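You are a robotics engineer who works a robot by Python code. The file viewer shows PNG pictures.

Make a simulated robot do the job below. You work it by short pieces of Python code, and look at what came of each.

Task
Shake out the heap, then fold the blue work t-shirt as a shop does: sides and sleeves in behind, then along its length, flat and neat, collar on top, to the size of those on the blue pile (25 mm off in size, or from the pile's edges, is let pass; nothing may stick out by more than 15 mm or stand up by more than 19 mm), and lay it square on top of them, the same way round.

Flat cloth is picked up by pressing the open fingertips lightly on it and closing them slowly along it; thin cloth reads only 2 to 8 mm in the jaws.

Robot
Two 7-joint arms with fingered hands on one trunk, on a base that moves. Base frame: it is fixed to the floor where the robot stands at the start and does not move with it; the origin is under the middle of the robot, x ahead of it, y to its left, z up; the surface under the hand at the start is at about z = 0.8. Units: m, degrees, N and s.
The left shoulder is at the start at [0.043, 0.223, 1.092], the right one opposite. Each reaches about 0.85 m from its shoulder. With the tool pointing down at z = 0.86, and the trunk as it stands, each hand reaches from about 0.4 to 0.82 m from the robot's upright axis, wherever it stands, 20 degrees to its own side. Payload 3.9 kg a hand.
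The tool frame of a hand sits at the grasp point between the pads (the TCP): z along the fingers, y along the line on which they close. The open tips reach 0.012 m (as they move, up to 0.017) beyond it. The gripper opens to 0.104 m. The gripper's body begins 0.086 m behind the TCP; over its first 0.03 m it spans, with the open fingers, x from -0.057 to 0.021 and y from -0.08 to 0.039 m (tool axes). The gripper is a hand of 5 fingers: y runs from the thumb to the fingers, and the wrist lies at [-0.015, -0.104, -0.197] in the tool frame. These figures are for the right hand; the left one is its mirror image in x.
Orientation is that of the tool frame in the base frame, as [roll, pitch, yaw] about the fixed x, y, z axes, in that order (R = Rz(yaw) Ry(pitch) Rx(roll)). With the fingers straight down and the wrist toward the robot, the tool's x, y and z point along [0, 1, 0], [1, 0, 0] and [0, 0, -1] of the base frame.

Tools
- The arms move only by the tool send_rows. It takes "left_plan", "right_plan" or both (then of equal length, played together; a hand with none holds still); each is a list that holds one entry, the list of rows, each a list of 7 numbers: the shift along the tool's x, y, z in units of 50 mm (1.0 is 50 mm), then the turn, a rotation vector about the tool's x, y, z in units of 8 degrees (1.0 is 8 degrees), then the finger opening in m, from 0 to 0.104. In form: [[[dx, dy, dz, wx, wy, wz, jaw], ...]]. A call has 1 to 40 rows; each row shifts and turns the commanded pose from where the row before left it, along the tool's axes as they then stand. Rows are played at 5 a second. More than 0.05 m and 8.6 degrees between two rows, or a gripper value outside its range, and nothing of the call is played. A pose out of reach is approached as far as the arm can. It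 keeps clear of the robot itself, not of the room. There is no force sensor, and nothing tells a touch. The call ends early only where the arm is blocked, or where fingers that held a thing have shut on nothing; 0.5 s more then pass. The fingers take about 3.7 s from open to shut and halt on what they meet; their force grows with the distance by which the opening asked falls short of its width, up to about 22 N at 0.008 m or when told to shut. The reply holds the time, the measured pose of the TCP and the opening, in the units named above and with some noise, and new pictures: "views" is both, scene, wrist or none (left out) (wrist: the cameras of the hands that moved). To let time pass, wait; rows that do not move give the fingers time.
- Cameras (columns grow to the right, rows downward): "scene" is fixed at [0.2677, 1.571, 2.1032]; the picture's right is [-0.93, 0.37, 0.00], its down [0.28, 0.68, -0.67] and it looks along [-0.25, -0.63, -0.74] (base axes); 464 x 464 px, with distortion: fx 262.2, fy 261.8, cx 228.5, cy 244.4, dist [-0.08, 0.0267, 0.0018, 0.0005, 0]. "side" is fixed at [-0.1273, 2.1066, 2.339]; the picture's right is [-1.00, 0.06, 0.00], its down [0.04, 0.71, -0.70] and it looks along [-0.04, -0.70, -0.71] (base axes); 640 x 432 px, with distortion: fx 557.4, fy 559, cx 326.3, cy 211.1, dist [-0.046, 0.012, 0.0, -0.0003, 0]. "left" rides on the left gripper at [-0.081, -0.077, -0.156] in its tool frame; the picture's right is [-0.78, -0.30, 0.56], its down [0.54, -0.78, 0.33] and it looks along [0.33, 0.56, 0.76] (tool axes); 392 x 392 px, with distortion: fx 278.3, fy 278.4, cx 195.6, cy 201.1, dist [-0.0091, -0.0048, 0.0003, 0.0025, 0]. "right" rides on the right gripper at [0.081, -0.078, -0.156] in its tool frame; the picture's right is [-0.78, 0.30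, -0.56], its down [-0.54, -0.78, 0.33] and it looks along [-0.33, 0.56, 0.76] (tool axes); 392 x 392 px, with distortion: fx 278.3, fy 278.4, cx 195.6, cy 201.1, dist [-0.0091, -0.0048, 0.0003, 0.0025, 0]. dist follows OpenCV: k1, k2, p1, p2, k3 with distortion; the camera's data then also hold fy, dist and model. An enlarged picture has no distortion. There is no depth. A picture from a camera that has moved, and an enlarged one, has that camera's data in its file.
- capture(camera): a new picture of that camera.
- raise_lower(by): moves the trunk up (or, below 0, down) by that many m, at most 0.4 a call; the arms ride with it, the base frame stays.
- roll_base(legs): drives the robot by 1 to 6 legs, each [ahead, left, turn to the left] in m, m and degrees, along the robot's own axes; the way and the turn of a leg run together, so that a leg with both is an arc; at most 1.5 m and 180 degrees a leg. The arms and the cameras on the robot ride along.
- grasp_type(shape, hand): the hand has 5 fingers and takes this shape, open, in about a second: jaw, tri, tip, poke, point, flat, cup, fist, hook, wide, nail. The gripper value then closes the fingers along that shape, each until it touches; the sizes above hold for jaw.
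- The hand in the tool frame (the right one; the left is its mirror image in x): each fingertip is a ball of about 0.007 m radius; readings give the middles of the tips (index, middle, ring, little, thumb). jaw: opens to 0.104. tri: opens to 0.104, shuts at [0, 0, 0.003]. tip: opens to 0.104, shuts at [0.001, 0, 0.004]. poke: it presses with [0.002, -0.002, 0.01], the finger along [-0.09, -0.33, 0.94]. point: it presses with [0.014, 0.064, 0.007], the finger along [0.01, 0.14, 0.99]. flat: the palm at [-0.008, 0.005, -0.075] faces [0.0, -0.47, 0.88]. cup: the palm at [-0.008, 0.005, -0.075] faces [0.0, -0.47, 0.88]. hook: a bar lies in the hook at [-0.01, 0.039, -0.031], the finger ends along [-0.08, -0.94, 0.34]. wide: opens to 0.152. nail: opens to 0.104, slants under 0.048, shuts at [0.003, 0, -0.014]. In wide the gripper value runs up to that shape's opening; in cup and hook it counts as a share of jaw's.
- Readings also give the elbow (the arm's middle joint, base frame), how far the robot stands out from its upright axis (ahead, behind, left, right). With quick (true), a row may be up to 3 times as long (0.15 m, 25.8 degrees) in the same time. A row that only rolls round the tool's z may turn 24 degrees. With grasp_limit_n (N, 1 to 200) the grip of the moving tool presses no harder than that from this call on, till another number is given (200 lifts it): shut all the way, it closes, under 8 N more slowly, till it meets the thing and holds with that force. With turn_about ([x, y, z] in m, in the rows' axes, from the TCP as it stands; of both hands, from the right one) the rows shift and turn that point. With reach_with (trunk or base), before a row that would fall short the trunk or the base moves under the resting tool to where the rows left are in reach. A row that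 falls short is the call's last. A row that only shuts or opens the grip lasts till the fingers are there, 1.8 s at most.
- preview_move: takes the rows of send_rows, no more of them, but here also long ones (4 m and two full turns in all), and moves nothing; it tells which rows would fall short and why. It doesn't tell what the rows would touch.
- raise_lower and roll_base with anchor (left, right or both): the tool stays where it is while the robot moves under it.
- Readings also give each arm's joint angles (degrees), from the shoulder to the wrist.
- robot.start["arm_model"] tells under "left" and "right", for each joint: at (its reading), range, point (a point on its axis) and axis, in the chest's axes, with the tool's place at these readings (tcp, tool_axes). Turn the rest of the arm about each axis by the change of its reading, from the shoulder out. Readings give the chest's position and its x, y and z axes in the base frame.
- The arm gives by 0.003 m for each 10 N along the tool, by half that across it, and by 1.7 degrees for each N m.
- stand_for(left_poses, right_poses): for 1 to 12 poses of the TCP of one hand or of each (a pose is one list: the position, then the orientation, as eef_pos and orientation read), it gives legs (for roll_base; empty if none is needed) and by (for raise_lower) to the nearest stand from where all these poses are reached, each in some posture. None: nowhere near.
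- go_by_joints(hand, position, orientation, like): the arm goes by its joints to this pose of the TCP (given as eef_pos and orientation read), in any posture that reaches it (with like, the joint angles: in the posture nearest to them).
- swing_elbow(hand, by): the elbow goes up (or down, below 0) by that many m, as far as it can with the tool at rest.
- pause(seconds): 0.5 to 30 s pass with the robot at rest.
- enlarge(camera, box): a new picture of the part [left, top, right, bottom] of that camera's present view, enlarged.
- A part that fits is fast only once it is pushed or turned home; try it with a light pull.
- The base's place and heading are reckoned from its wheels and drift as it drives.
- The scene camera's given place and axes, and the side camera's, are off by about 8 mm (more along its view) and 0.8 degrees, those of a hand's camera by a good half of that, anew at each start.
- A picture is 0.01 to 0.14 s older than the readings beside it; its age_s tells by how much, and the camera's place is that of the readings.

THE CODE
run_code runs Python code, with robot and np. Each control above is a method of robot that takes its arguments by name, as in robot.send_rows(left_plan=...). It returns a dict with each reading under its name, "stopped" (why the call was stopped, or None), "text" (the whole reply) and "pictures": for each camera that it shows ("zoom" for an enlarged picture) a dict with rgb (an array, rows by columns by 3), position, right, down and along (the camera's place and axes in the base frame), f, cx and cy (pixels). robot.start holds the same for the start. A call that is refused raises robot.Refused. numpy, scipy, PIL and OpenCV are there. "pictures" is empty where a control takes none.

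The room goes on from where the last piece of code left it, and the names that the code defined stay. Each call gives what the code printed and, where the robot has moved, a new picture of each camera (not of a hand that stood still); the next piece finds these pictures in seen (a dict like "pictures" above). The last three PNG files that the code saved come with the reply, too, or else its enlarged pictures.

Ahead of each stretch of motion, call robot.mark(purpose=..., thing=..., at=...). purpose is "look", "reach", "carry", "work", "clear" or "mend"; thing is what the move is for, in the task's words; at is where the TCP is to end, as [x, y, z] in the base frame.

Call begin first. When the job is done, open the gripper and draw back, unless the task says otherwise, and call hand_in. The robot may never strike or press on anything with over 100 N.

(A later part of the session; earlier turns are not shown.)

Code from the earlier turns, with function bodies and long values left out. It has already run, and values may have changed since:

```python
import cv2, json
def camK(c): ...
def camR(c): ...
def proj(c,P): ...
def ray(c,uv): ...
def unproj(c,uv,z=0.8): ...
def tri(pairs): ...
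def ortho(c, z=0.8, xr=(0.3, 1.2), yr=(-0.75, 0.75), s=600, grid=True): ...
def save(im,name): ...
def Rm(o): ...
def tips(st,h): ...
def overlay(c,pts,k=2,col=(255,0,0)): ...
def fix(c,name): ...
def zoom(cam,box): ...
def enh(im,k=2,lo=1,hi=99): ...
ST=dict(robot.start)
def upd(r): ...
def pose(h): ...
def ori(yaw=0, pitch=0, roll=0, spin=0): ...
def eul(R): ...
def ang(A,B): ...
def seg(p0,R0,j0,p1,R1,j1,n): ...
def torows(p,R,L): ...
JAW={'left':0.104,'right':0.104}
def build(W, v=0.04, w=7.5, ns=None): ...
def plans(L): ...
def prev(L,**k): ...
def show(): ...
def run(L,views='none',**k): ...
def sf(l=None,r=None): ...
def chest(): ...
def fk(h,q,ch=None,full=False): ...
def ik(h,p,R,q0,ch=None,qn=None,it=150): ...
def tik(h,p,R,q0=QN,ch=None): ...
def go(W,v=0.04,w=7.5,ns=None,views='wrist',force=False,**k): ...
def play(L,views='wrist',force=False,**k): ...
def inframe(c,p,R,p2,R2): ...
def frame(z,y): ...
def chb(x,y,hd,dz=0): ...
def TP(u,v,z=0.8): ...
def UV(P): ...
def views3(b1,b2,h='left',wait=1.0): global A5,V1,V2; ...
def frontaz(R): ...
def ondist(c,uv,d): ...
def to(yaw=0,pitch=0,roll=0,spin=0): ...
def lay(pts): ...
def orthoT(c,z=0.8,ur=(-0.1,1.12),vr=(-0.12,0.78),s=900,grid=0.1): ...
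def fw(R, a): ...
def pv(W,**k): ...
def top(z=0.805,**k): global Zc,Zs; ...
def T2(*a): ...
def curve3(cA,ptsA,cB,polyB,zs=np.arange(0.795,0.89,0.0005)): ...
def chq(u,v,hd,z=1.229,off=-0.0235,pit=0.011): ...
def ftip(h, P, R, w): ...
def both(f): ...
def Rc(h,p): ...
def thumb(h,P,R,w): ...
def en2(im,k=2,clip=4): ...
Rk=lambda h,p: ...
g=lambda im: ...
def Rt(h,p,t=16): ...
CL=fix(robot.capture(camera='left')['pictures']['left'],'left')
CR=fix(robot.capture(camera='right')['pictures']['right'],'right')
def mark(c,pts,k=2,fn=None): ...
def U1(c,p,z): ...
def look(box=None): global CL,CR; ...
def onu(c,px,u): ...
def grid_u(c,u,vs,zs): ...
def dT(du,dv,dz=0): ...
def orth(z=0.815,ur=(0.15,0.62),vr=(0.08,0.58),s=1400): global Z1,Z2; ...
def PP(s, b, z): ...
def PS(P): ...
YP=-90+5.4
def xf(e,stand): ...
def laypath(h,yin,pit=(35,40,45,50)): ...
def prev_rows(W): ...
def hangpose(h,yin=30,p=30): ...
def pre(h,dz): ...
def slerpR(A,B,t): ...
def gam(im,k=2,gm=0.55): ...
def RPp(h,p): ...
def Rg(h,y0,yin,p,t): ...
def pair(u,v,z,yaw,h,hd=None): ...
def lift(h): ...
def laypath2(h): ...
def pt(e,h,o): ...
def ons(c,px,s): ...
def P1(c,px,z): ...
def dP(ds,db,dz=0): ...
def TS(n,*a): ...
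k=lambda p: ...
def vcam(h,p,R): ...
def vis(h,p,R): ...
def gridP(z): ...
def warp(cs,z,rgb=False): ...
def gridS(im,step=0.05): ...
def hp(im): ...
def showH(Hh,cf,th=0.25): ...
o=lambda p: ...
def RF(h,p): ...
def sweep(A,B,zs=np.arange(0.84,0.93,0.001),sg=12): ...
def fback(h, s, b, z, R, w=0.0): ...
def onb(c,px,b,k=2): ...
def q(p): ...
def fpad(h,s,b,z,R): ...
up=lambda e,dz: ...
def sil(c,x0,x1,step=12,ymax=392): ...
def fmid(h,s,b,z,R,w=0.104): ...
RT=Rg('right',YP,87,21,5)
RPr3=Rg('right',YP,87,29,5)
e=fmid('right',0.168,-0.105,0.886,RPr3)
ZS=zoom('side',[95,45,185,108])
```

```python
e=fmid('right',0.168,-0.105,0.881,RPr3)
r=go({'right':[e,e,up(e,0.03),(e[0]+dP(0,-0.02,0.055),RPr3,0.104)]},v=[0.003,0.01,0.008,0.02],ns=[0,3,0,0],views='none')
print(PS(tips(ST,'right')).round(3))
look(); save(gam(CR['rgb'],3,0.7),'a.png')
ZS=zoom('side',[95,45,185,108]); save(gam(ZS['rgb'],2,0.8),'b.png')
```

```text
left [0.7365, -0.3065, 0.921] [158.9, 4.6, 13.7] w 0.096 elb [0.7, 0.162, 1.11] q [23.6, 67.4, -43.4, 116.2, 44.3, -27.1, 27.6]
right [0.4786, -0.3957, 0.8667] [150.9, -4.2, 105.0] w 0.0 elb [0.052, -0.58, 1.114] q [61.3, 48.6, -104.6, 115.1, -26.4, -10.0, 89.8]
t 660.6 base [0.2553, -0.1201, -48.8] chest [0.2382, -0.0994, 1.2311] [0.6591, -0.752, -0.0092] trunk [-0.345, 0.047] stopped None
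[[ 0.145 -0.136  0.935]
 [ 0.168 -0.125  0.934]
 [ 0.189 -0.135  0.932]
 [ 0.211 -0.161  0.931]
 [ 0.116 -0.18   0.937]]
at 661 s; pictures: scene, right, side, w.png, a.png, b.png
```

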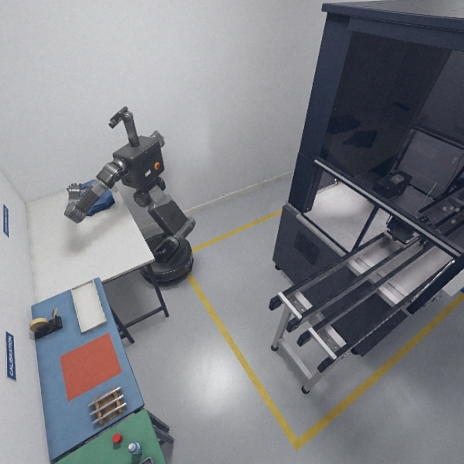

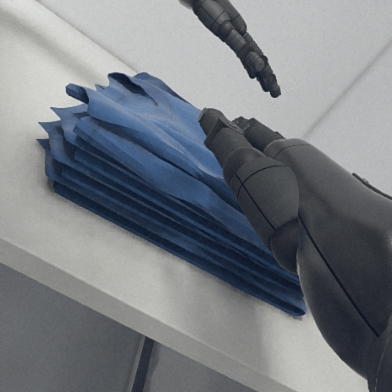

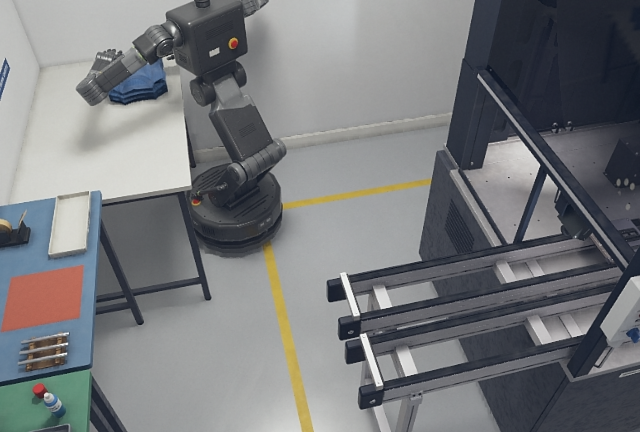

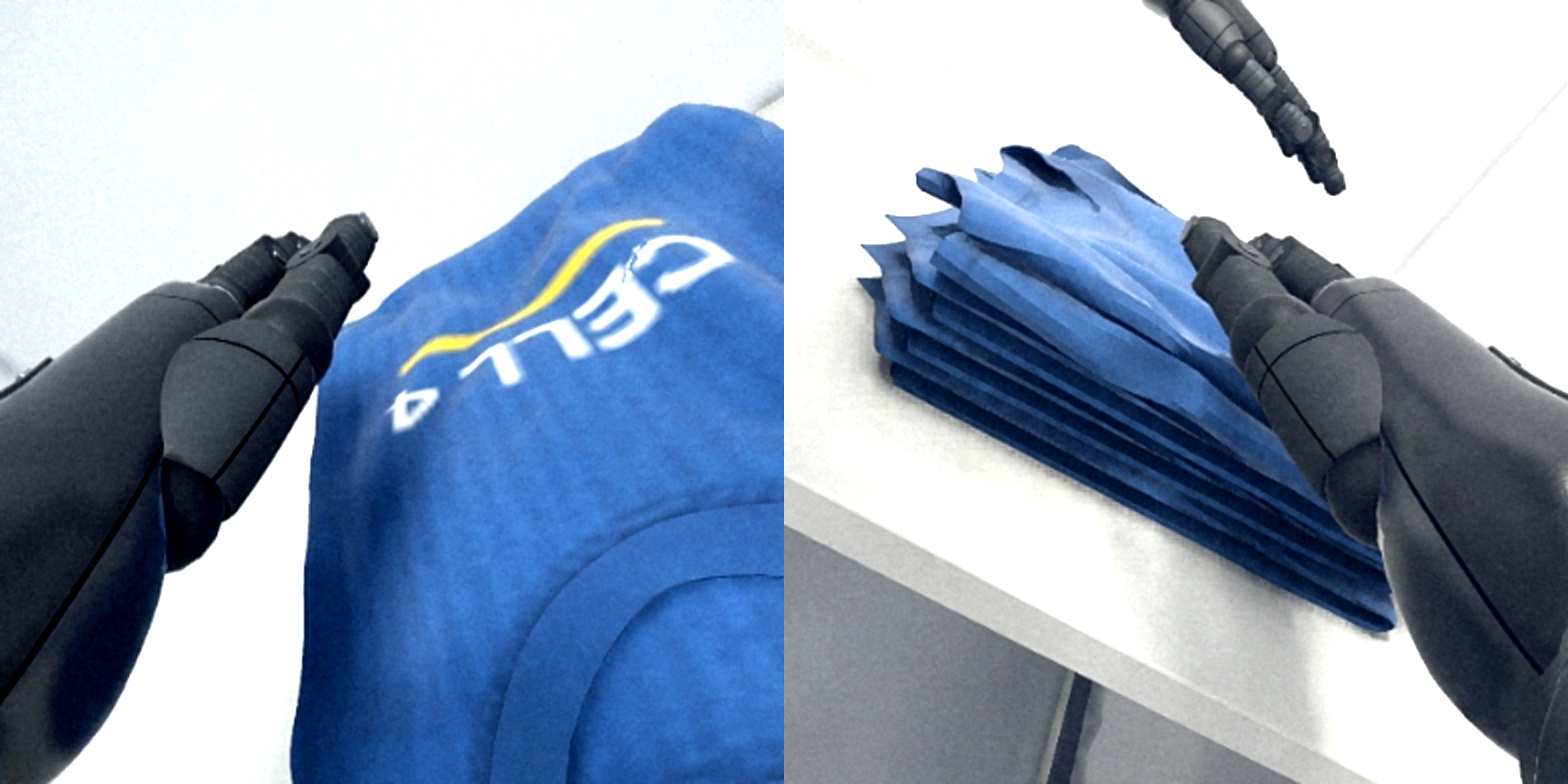

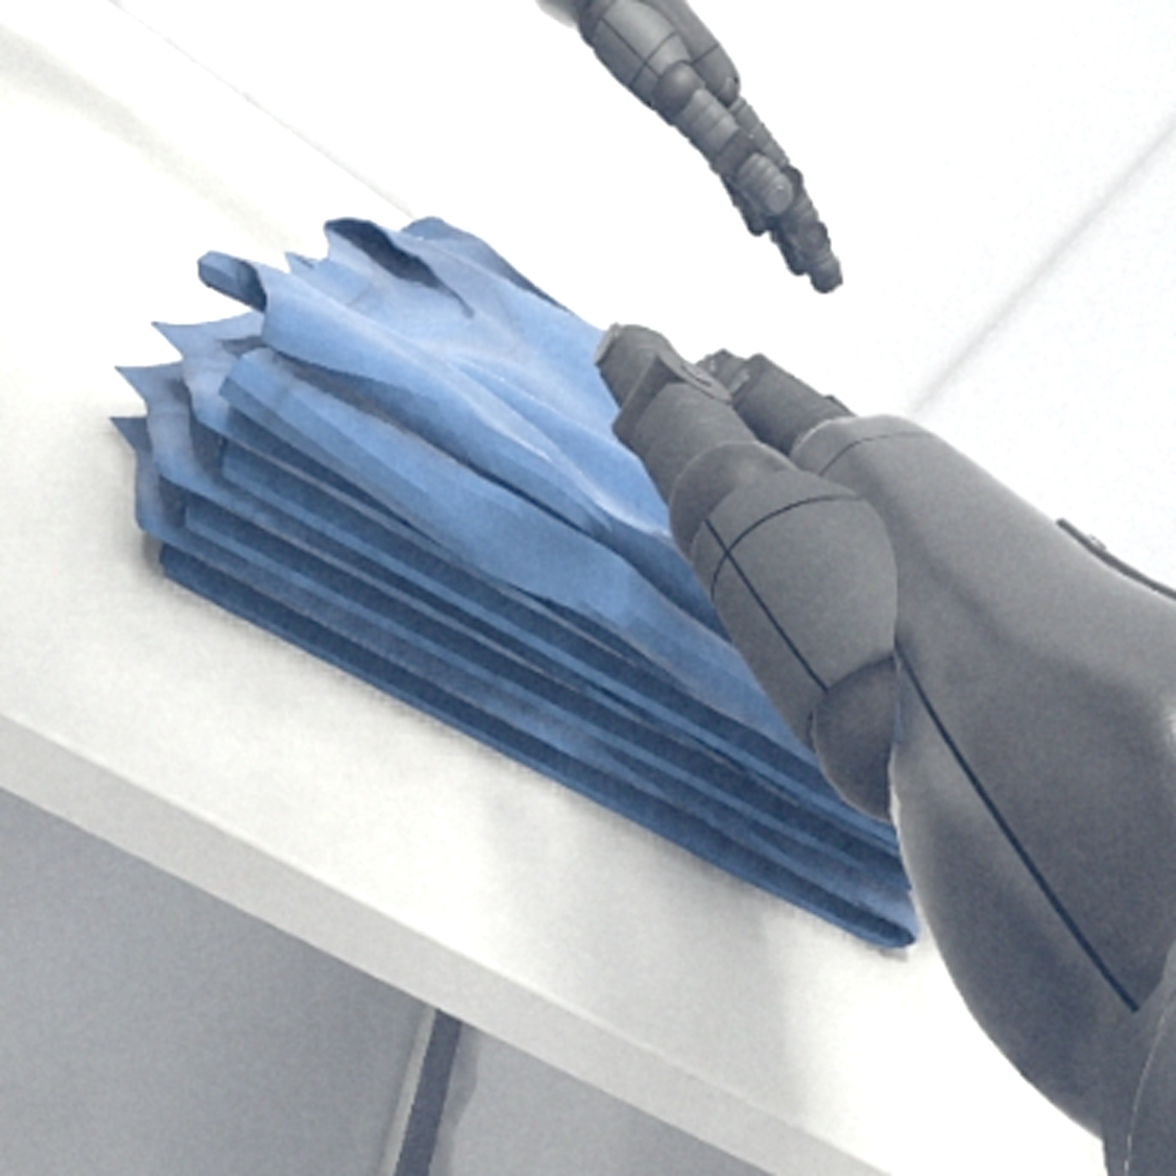

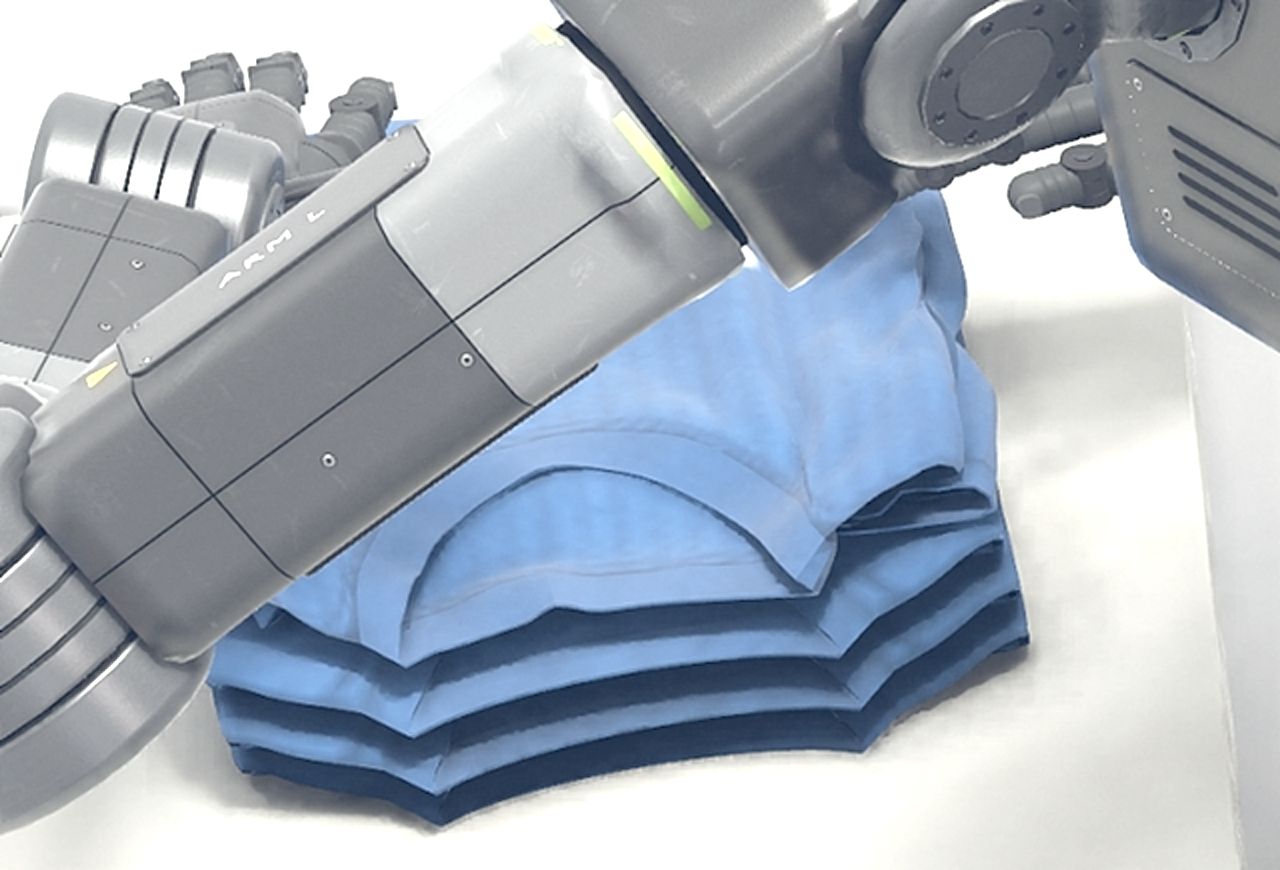

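```python
print('near hem',[P1(ZS,p,0.860)[:2].tolist() for p in[(991,505),(997,450),(997,400),(980,365),(962,335),(968,295),(958,235),(942,195)]])
print('near chest',[P1(ZS,p,0.874)[:2].tolist() for p in[(962,470),(962,410),(950,350),(922,295),(922,235),(905,200)]])
for yi,p in[(85,21),(70,21),(60,21),(60,10),(45,21)]:
    R=Rg('left',YP,yi,p,5); e=fmid('left',0.23,0.165,0.872,R)
    t=robot.preview_move(**plans(build({'left':[up(e,0.08),e,fmid('left',0.23,0.125,0.872,R)]},v=0.05,w=8)))['text']
    print(yi,p,[l[:300] for l in t.split('\n') if 'fingertips' not in l])
for yi,p in[(-90,-20),(-75,-20),(-60,-20),(-75,0)]:
    R=Rg('left',YP,yi,p,0); e=ftip('left',PP(0.23,0.165,0.872),R,0.08); e2=ftip('left',PP(0.23,0.125,0.872),R,0.08)
    t=robot.preview_move(**plans(build({'left':[up(e,0.08),e,e2]},v=0.05,w=8)))['text']
    print(yi,p,[l[:300] for l in t.split('\n') if 'fingertips' not in l])
```

```text
near hem [[0.041, -0.133], [0.077, -0.14], [0.11, -0.144], [0.136, -0.141], [0.159, -0.138], [0.187, -0.144], [0.231, -0.146], [0.262, -0.144]]
near chest [[0.044, -0.126], [0.084, -0.131], [0.126, -0.132], [0.167, -0.127], [0.21, -0.133], [0.237, -0.13]]
85 21 ['left hand would fall short: row 8, 9, 10, 11, 12, 13 (row 8: the arm is stretched; short by 0.018 m and 7.0 degrees; no clear posture reaches the last pose from here; it does with the base 0.1 m ahead and 0.0 to the left and the trunk moved by -0.3; with reach_with the robot looks for a place from w']
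70 21 ['left hand would fall short: row 7, 8, 9, 10, 11 (row 7: the arm is stretched; short by 0.009 m and 3.0 degrees; the last pose is in reach with the trunk moved by -0.3 m; with reach_with the robot looks for a place from which the rows are in reach)']
60 21 ['left hand would fall short: row 7, 8, 9, 10 (row 7: the arm is stretched; short by 0.01 m and 3.0 degrees; the last pose is in reach with the trunk moved by -0.2 m; with reach_with the robot looks for a place from which the rows are in reach)']
60 10 ['left hand would fall short: row 8, 9, 10 (row 8: joint 4 at its end (1 is at the shoulder); short by 0.023 m and 7.0 degrees; the last pose is in reach with the trunk moved by -0.2 m; with reach_with the robot looks for a place from which the rows are in reach)']
45 21 ['left hand would fall short: row 7, 8 (row 7: joint 4 at its end (1 is at the shoulder); short by 0.021 m and 0.0 degrees; another posture of the arm reaches the last pose; with reach_with the robot looks for a place from which the rows are in reach)']
-90 -20 ['every row is in reach']
-75 -20 ['every row is in reach']
-60 -20 ['every row is in reach']
-75 0 ['every row is in reach']
at 661 s; pictures: scene, side
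```

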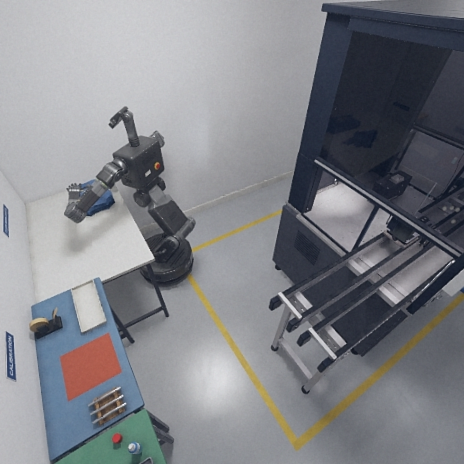

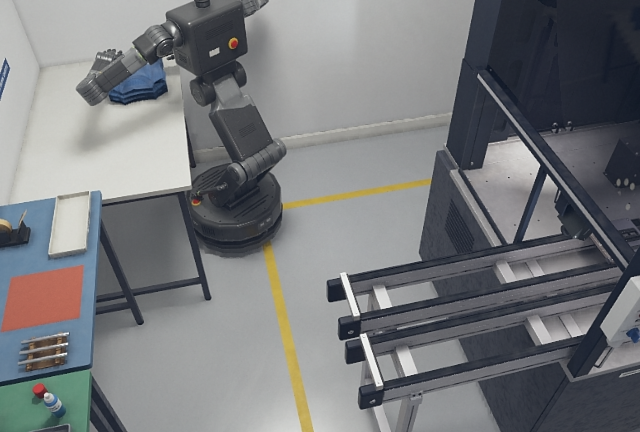

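```python
RH=Rg('left',YP,-85,-20,0)
e=ftip('left',PP(0.23,0.17,0.955),RH,0.07)
print(PS(e[0]))
W={'left':[(pose('left')[0]+dP(0.03,0.01,0.045),slerpR(pose('left')[1],RH,0.25),0.104),(e[0],RH,0.104)]}
pv(W)
robot.mark(purpose='reach',thing='far hem fold of the blue t-shirt',at=list(map(float,e[0])))
r=go(W,views='none')
r=upd(robot.grasp_type(shape='jaw',hand='left')); JAW['left']=0.104
print(PS(tips(ST,'left')).round(3))
look(); K0=(CL,CR); print(PS(CL['position']))
a,_=warp([CL],0.872); save(cv2.resize(gridS(enh(a.astype(np.uint8),1)),None,fx=1.6,fy=1.6),'a.png')
ZS=zoom('side',[95,45,185,108]); save(gam(ZS['rgb'],2,0.8),'b.png')
```

```text
[[0.22849724 0.13178381 0.97359346]]
['every row is in reach']
left [0.8267, -0.3811, 0.973] [-159.8, -0.2, 100.6] w 0.096 elb [0.708, -0.097, 1.097] q [61.1, 26.1, -40.6, 72.5, 33.9, -109.5, 80.3]
right [0.4785, -0.396, 0.8666] [150.9, -4.2, 105.0] w 0.0 elb [0.052, -0.58, 1.114] q [61.5, 48.6, -104.8, 115.3, -26.4, -10.2, 89.7]
t 664.0 base [0.2553, -0.1201, -48.8] chest [0.2387, -0.1012, 1.2307] [0.6591, -0.752, -0.0107] trunk [-0.345, 0.047] stopped None
[[0.241 0.187 0.951]
 [0.225 0.19  0.948]
 [0.208 0.194 0.952]
 [0.191 0.2   0.973]
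 [0.233 0.079 0.987]]
[[0.30949529 0.10496134 1.1446    ]]
at 665 s; pictures: scene, left, side, w.png, a.png, b.png
```

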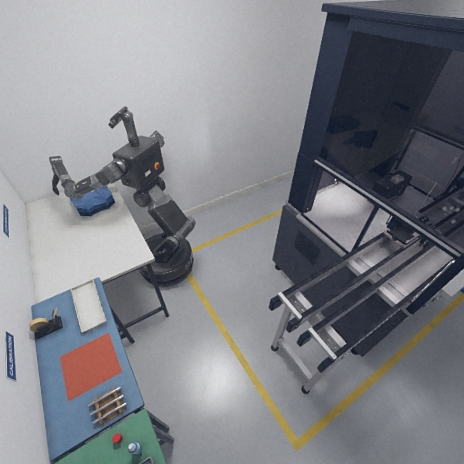

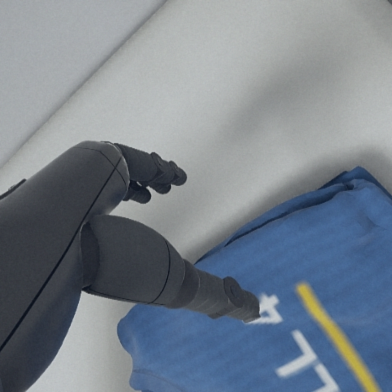

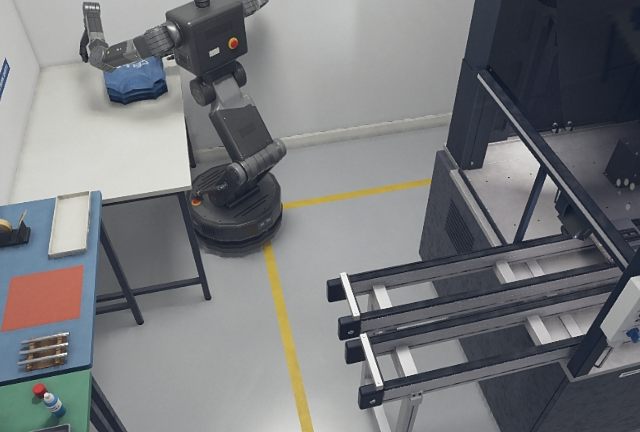

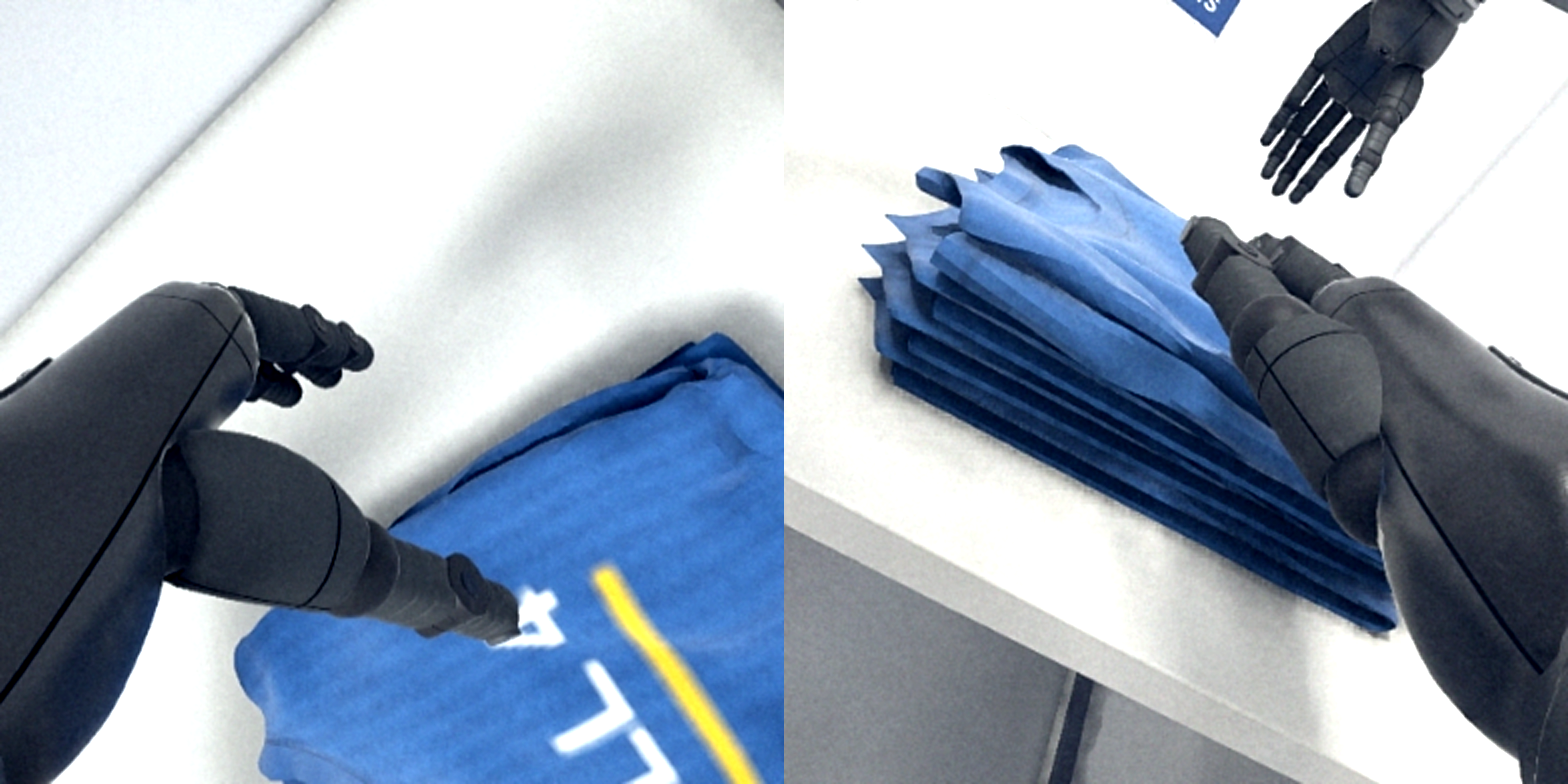

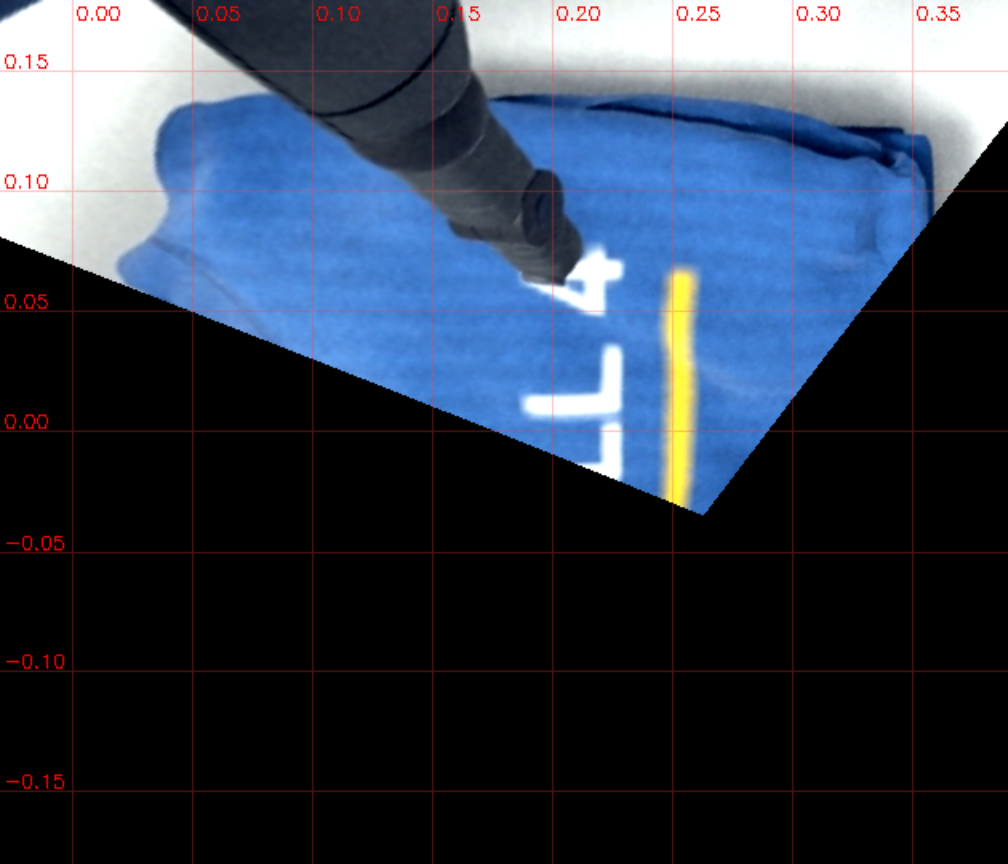

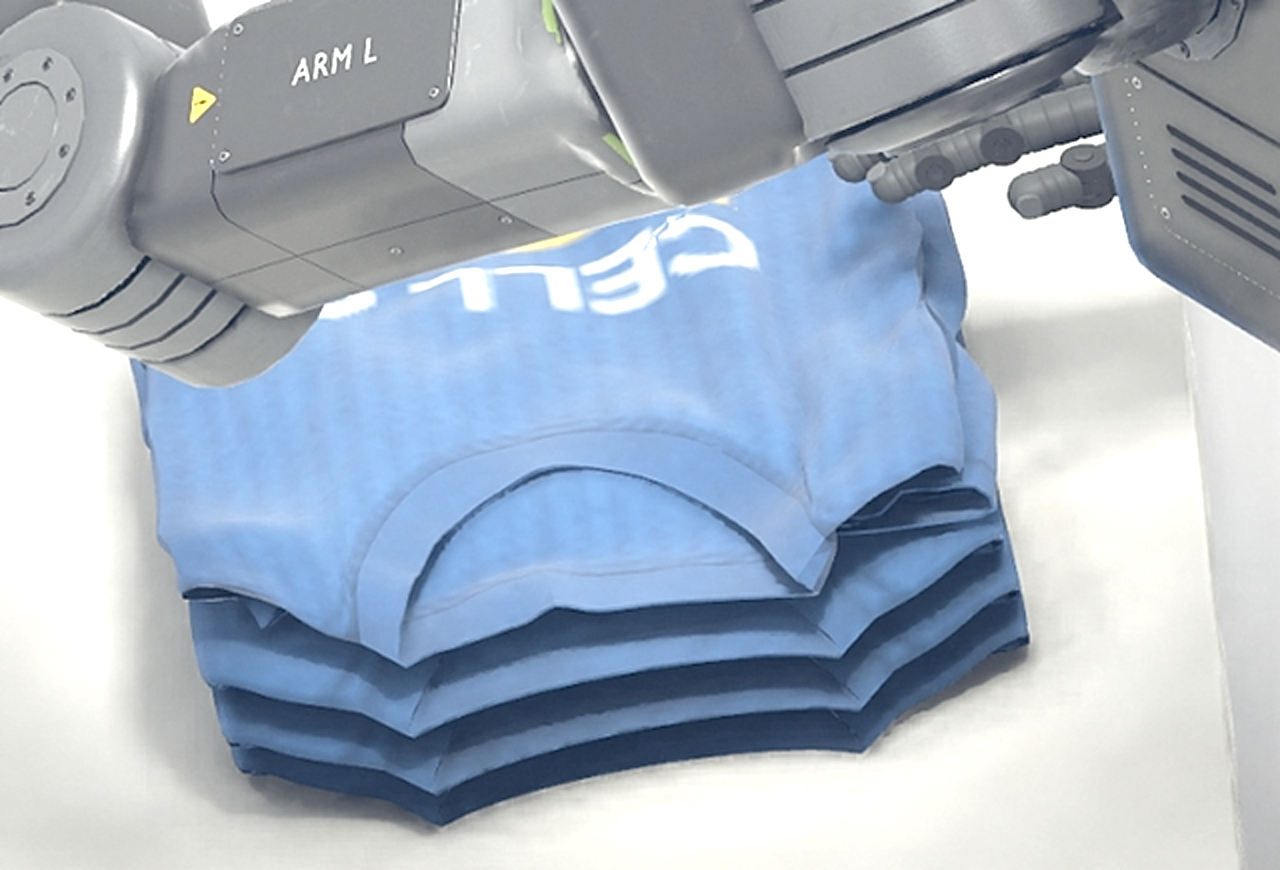

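```python
RH=Rg('left',YP,-87,-26,0); wv=0.085
def fh(s,b,z): return (PP(s,b,z)-RH@np.array([0.011,wv/2+0.0075,0.004]),RH,wv)
W={'left':[fh(0.262,0.168,0.90),fh(0.262,0.162,0.870),fh(0.262,0.125,0.870)]}
pv(W)
robot.mark(purpose='work',thing='far hem fold of the blue t-shirt, tucked in',at=list(map(float,W['left'][-1][0])))
r=go({'left':W['left'][:2]},v=[0.025,0.012],views='none')
print(PS(tips(ST,'left')).round(3))
look(); K1=(CL,CR); save(gam(CL['rgb'],3,0.7),'a.png')
```

```text
['every row is in reach']
left [0.8247, -0.4222, 0.8957] [-154.0, -0.2, 102.7] w 0.0841 elb [0.683, -0.137, 1.087] q [60.7, 17.8, -40.7, 52.7, 32.6, -97.1, 78.2]
right [0.4785, -0.3961, 0.8665] [150.9, -4.3, 105.0] w 0.0 elb [0.052, -0.58, 1.114] q [61.5, 48.6, -104.8, 115.3, -26.4, -10.2, 89.7]
t 667.2 base [0.2553, -0.1201, -48.8] chest [0.2386, -0.1014, 1.2307] [0.6591, -0.752, -0.0107] trunk [-0.345, 0.047] stopped None
[[0.277 0.161 0.87 ]
 [0.26  0.163 0.871]
 [0.243 0.165 0.873]
 [0.228 0.172 0.888]
 [0.267 0.072 0.914]]
at 667 s; pictures: scene, left, side, w.png, a.png
```

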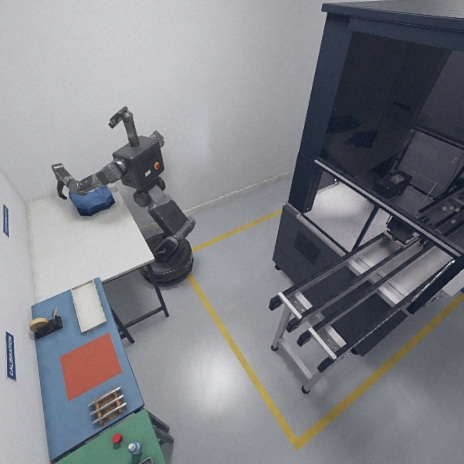

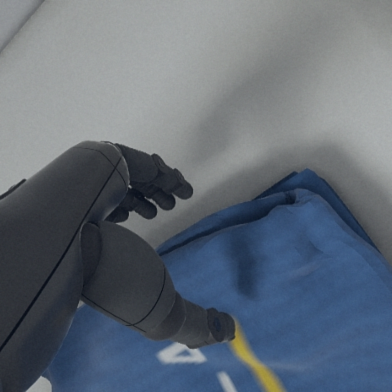

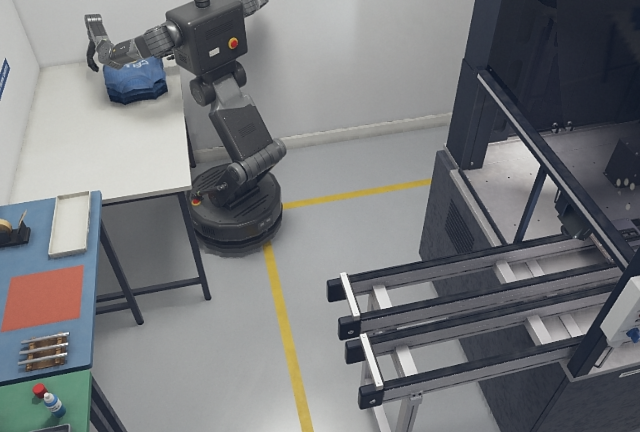

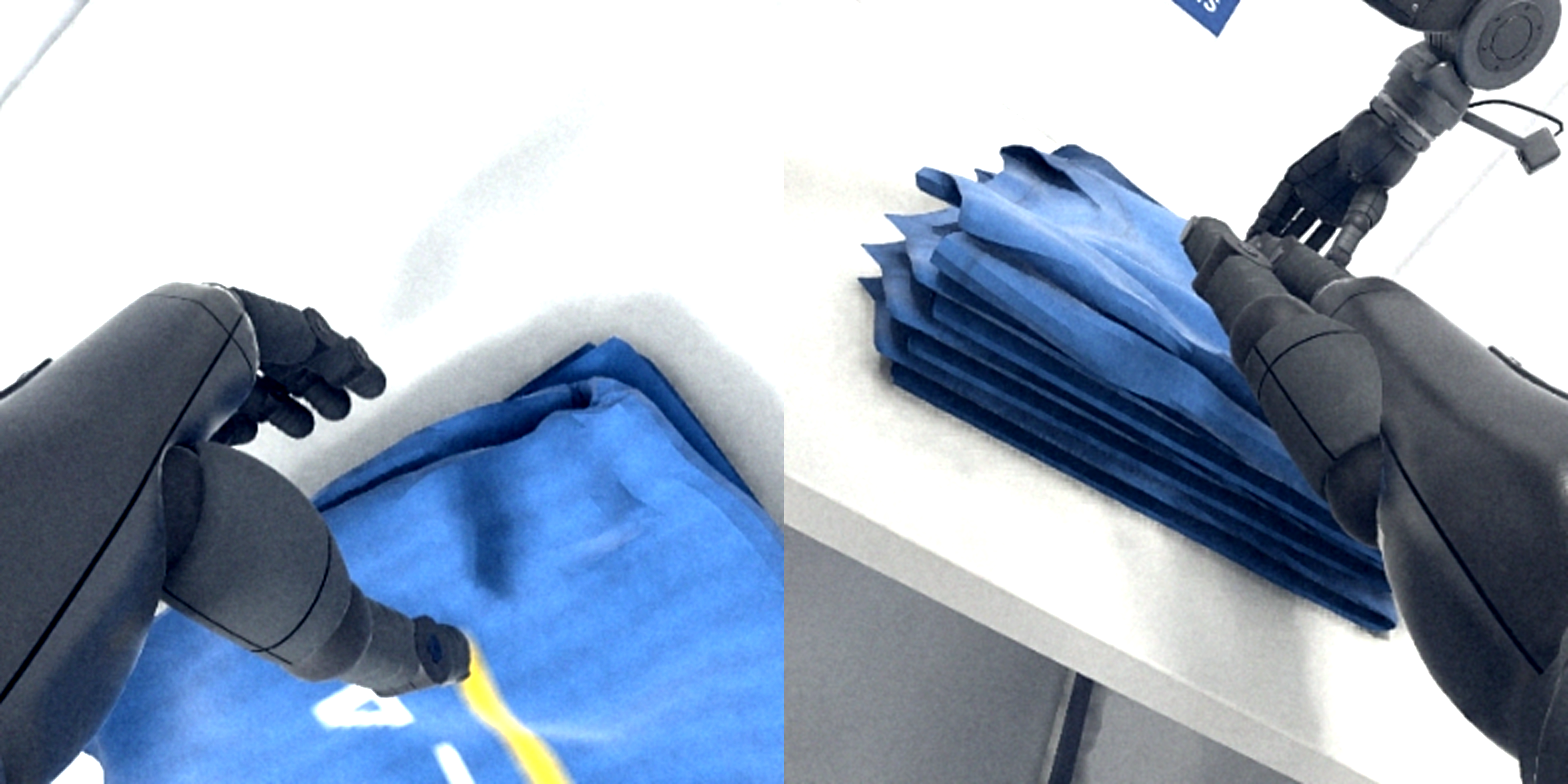

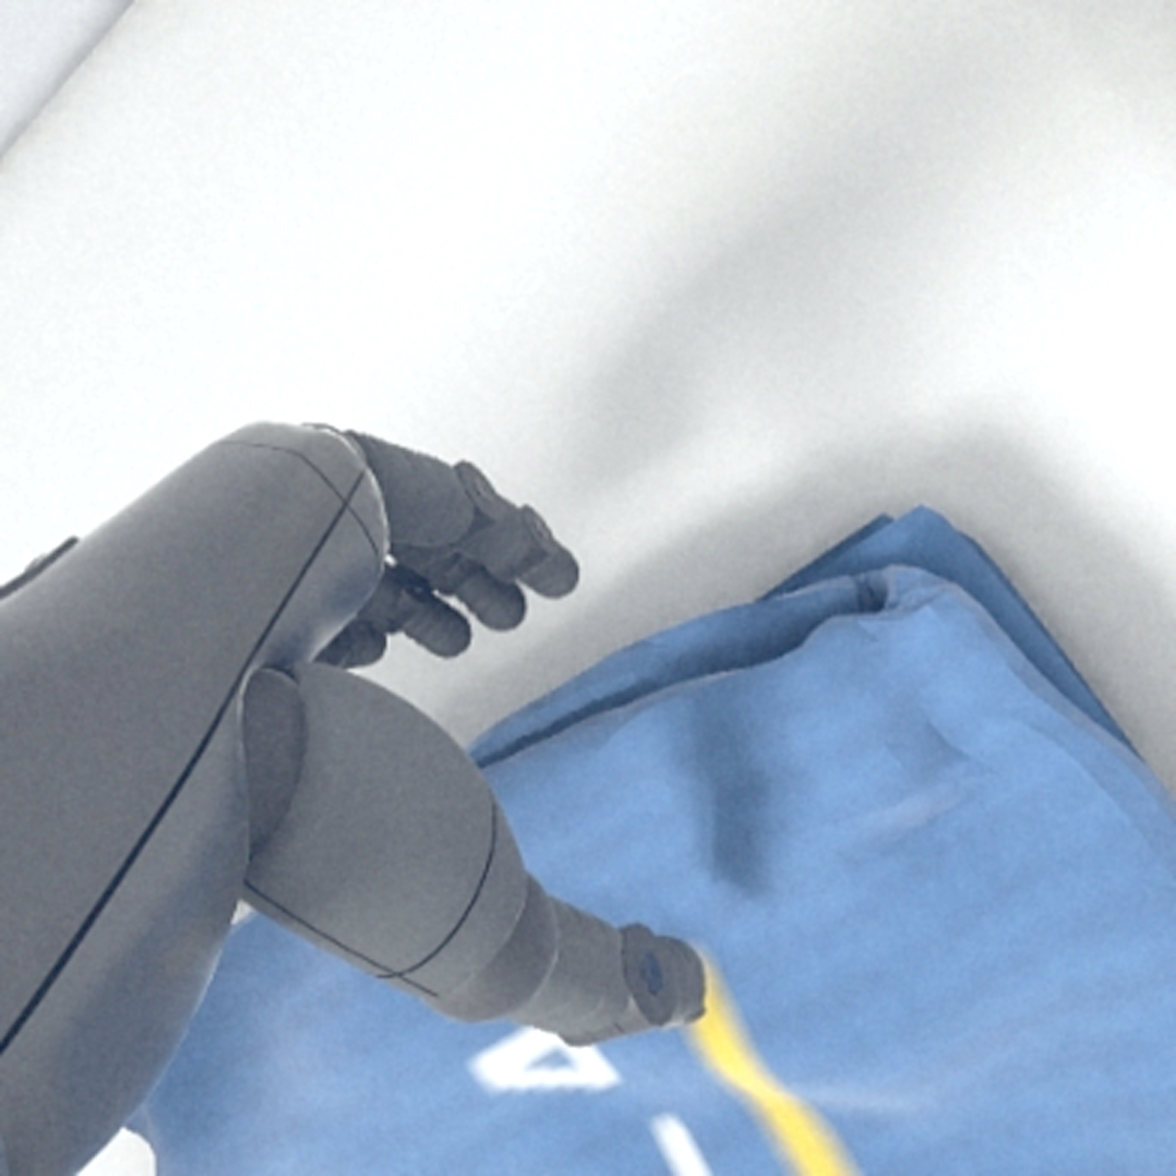

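```python
W={'left':[fh(0.258,0.150,0.869),fh(0.258,0.123,0.869),fh(0.258,0.123,0.869),fh(0.258,0.158,0.871),fh(0.203,0.156,0.869),fh(0.203,0.126,0.869),fh(0.203,0.126,0.869),fh(0.215,0.165,0.873)]}
r=go(W,v=[0.01,0.005,0.01,0.012,0.025,0.005,0.01,0.012],views='none')
print(PS(tips(ST,'left')).round(3))
look(); K2=(CL,CR); save(gam(CL['rgb'],3,0.7),'a.png')
a,_=warp([CL],0.872); save(cv2.resize(gridS(enh(a.astype(np.uint8),1)),None,fx=1.6,fy=1.6),'c.png')
ZS=zoom('side',[95,45,185,108]); save(gam(ZS['rgb'],2,0.8),'b.png')
```

```text
left [0.8146, -0.3768, 0.8985] [-153.6, 0.2, 102.2] w 0.0841 elb [0.697, -0.084, 1.067] q [54.4, 26.3, -40.2, 68.9, 36.9, -101.6, 81.7]
right [0.4785, -0.396, 0.8666] [150.9, -4.2, 105.0] w 0.0 elb [0.052, -0.58, 1.114] q [61.4, 48.6, -104.8, 115.3, -26.4, -10.1, 89.8]
t 673.0 base [0.2553, -0.1201, -48.8] chest [0.2386, -0.1009, 1.2307] [0.6591, -0.752, -0.0104] trunk [-0.345, 0.047] stopped None
[[0.231 0.163 0.873]
 [0.214 0.165 0.873]
 [0.198 0.168 0.876]
 [0.183 0.175 0.89 ]
 [0.22  0.075 0.918]]
at 673 s; pictures: scene, left, side, a.png, c.png, b.png
```

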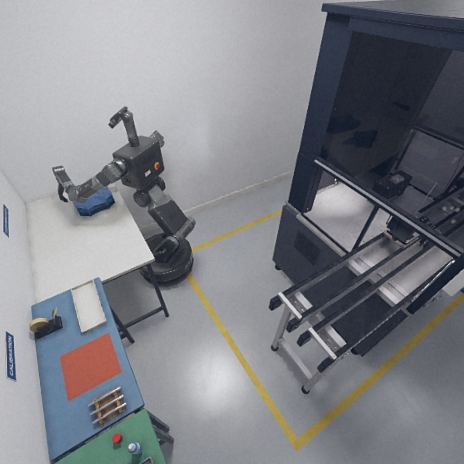

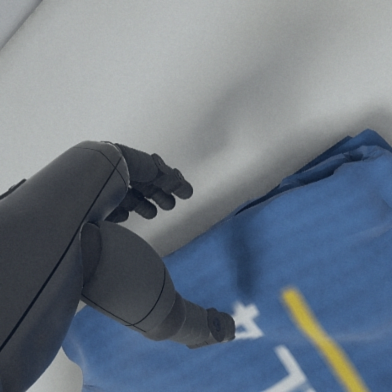

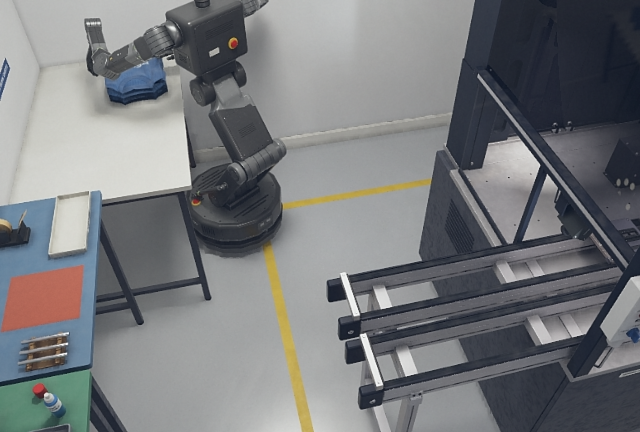

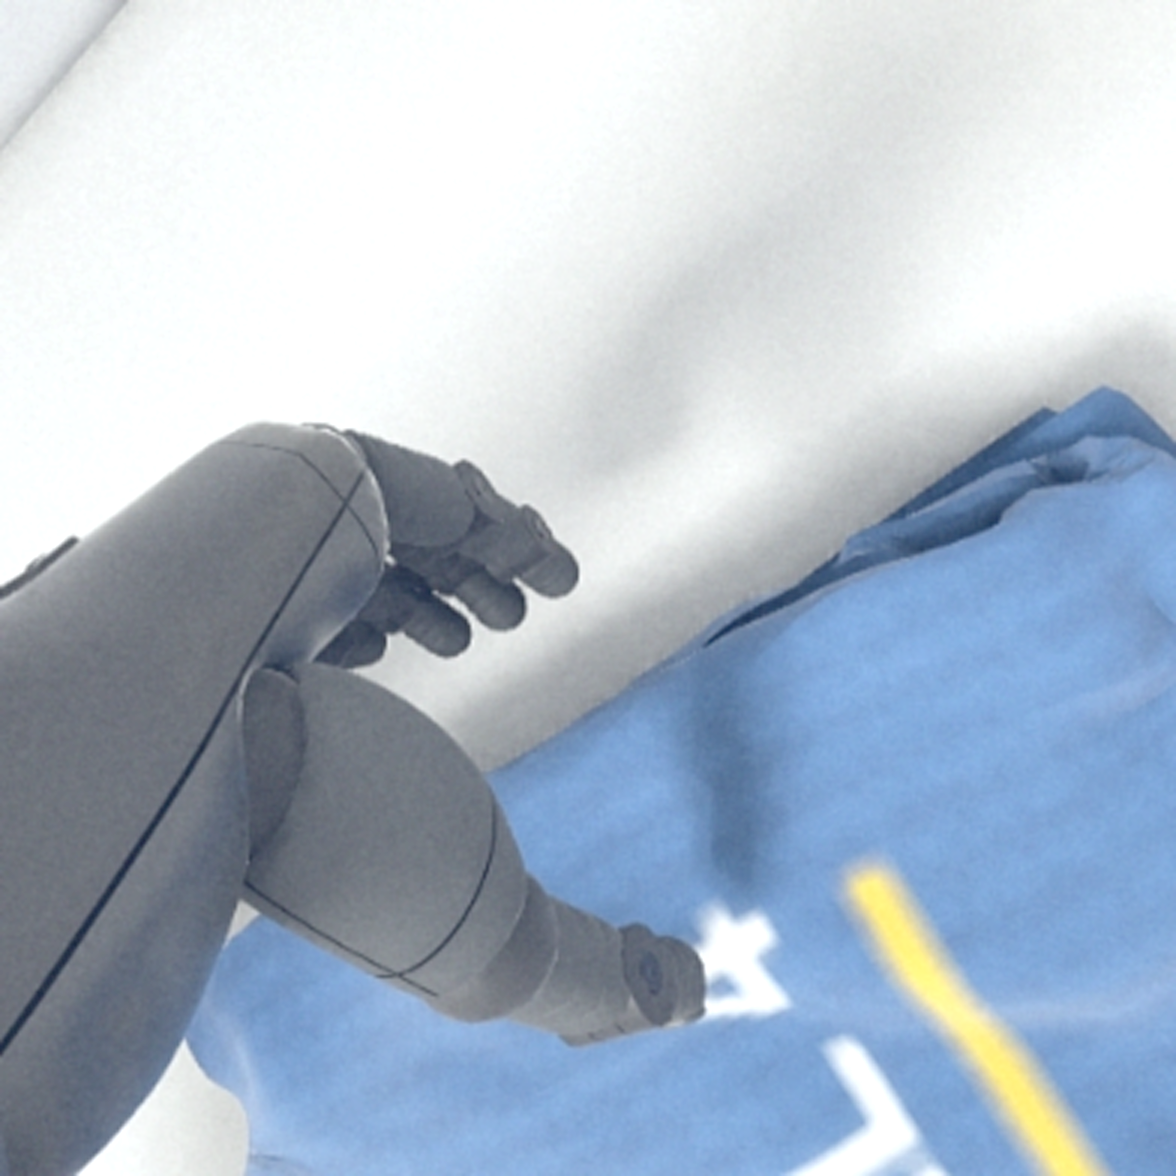

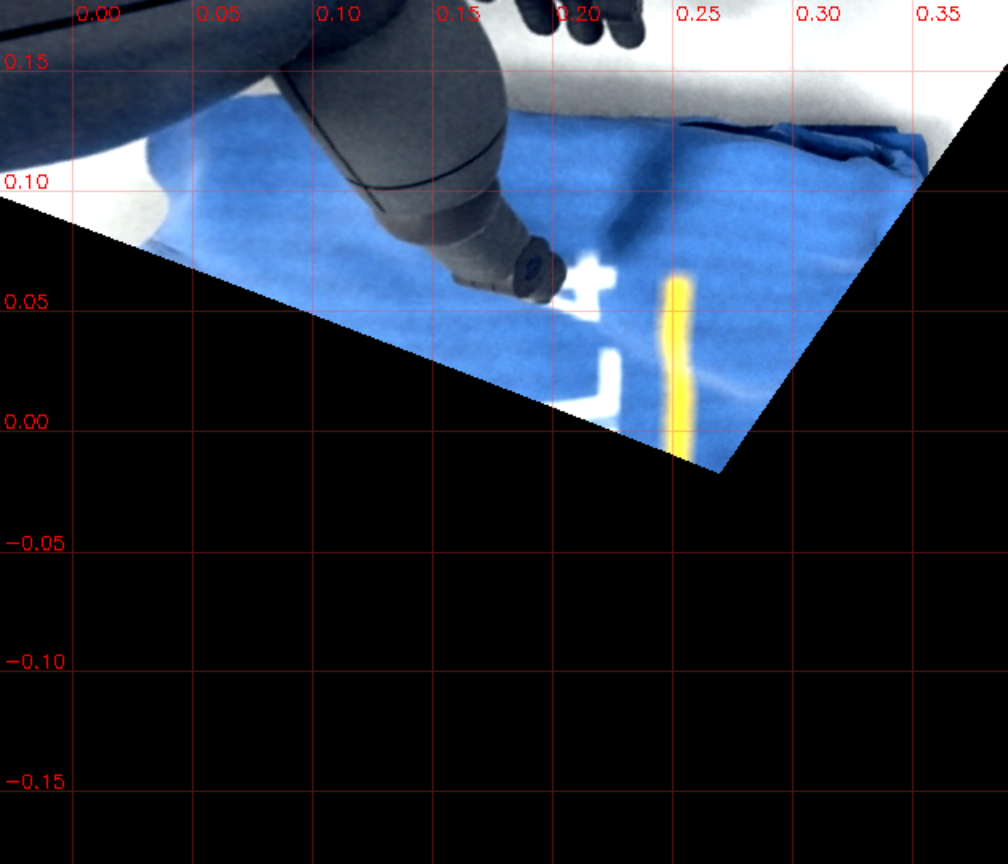

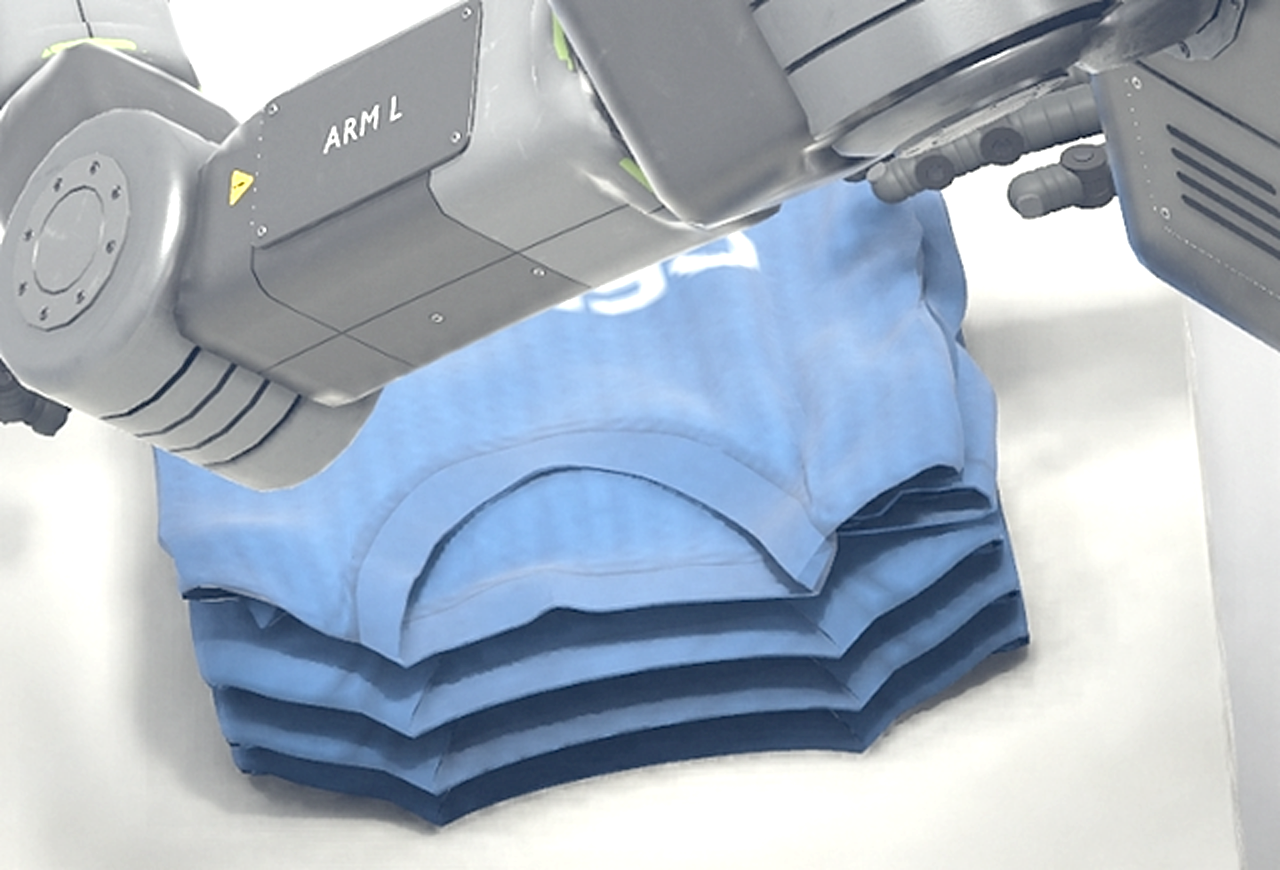

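```python
RV=RF('left',-16)
WL=[(pose('left')[0]+dP(0,0.005,0.06),None,0.07),(PP(0.15,0.135,1.02),RV,0.02)]
WR=[fmid('right',0.20,-0.172,0.92,slerpR(RPr3,RT,0.6)),fmid('right',0.232,-0.172,0.871,RT)]
pv({'left':WL,'right':WR})
robot.mark(purpose='work',thing='near hem fold of the blue t-shirt, tucked in',at=list(map(float,fmid('right',0.232,-0.137,0.871,RT)[0])))
r=go({'left':WL,'right':WR},v=0.03,views='none')
look(); K3=(CL,CR)
print(' '.join('%.3f:%.3f'%tuple(onb(CR,p,0.105,1)[[0,2]]) for p in sil(CR,100,330,8)))
save(gam(CR['rgb'],3,0.7),'a.png')
a,_=warp([CL],0.882); save(cv2.resize(gridS(enh(a.astype(np.uint8),1)),None,fx=1.6,fy=1.6),'c.png')
```

```text
['every row is in reach']
left [0.8078, -0.3024, 1.02] [-164.1, 6.4, 32.6] w 0.0195 elb [0.735, 0.02, 1.105] q [54.1, 46.4, -33.2, 93.2, 63.2, -95.3, 20.3]
right [0.4416, -0.4703, 0.8162] [159.1, -4.9, 104.3] w 0.0 elb [0.038, -0.584, 1.131] q [65.1, 52.0, -109.1, 104.2, -22.4, 2.4, 87.9]
t 676.7 base [0.2553, -0.1201, -48.8] chest [0.2387, -0.1005, 1.2302] [0.6591, -0.752, -0.0104] trunk [-0.345, 0.047] stopped None
0.097:0.886 0.110:0.887 0.124:0.889 0.137:0.890 0.151:0.892 0.164:0.893 0.179:0.894 0.194:0.894 0.226:0.874 0.225:0.895 0.241:0.896 0.258:0.896 0.275:0.897 0.292:0.897 0.311:0.896 0.339:0.887 0.367:0.879 0.402:0.865 0.424:0.864 0.450:0.860
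at 677 s; pictures: scene, right, left, side, w.png, a.png, c.png
```

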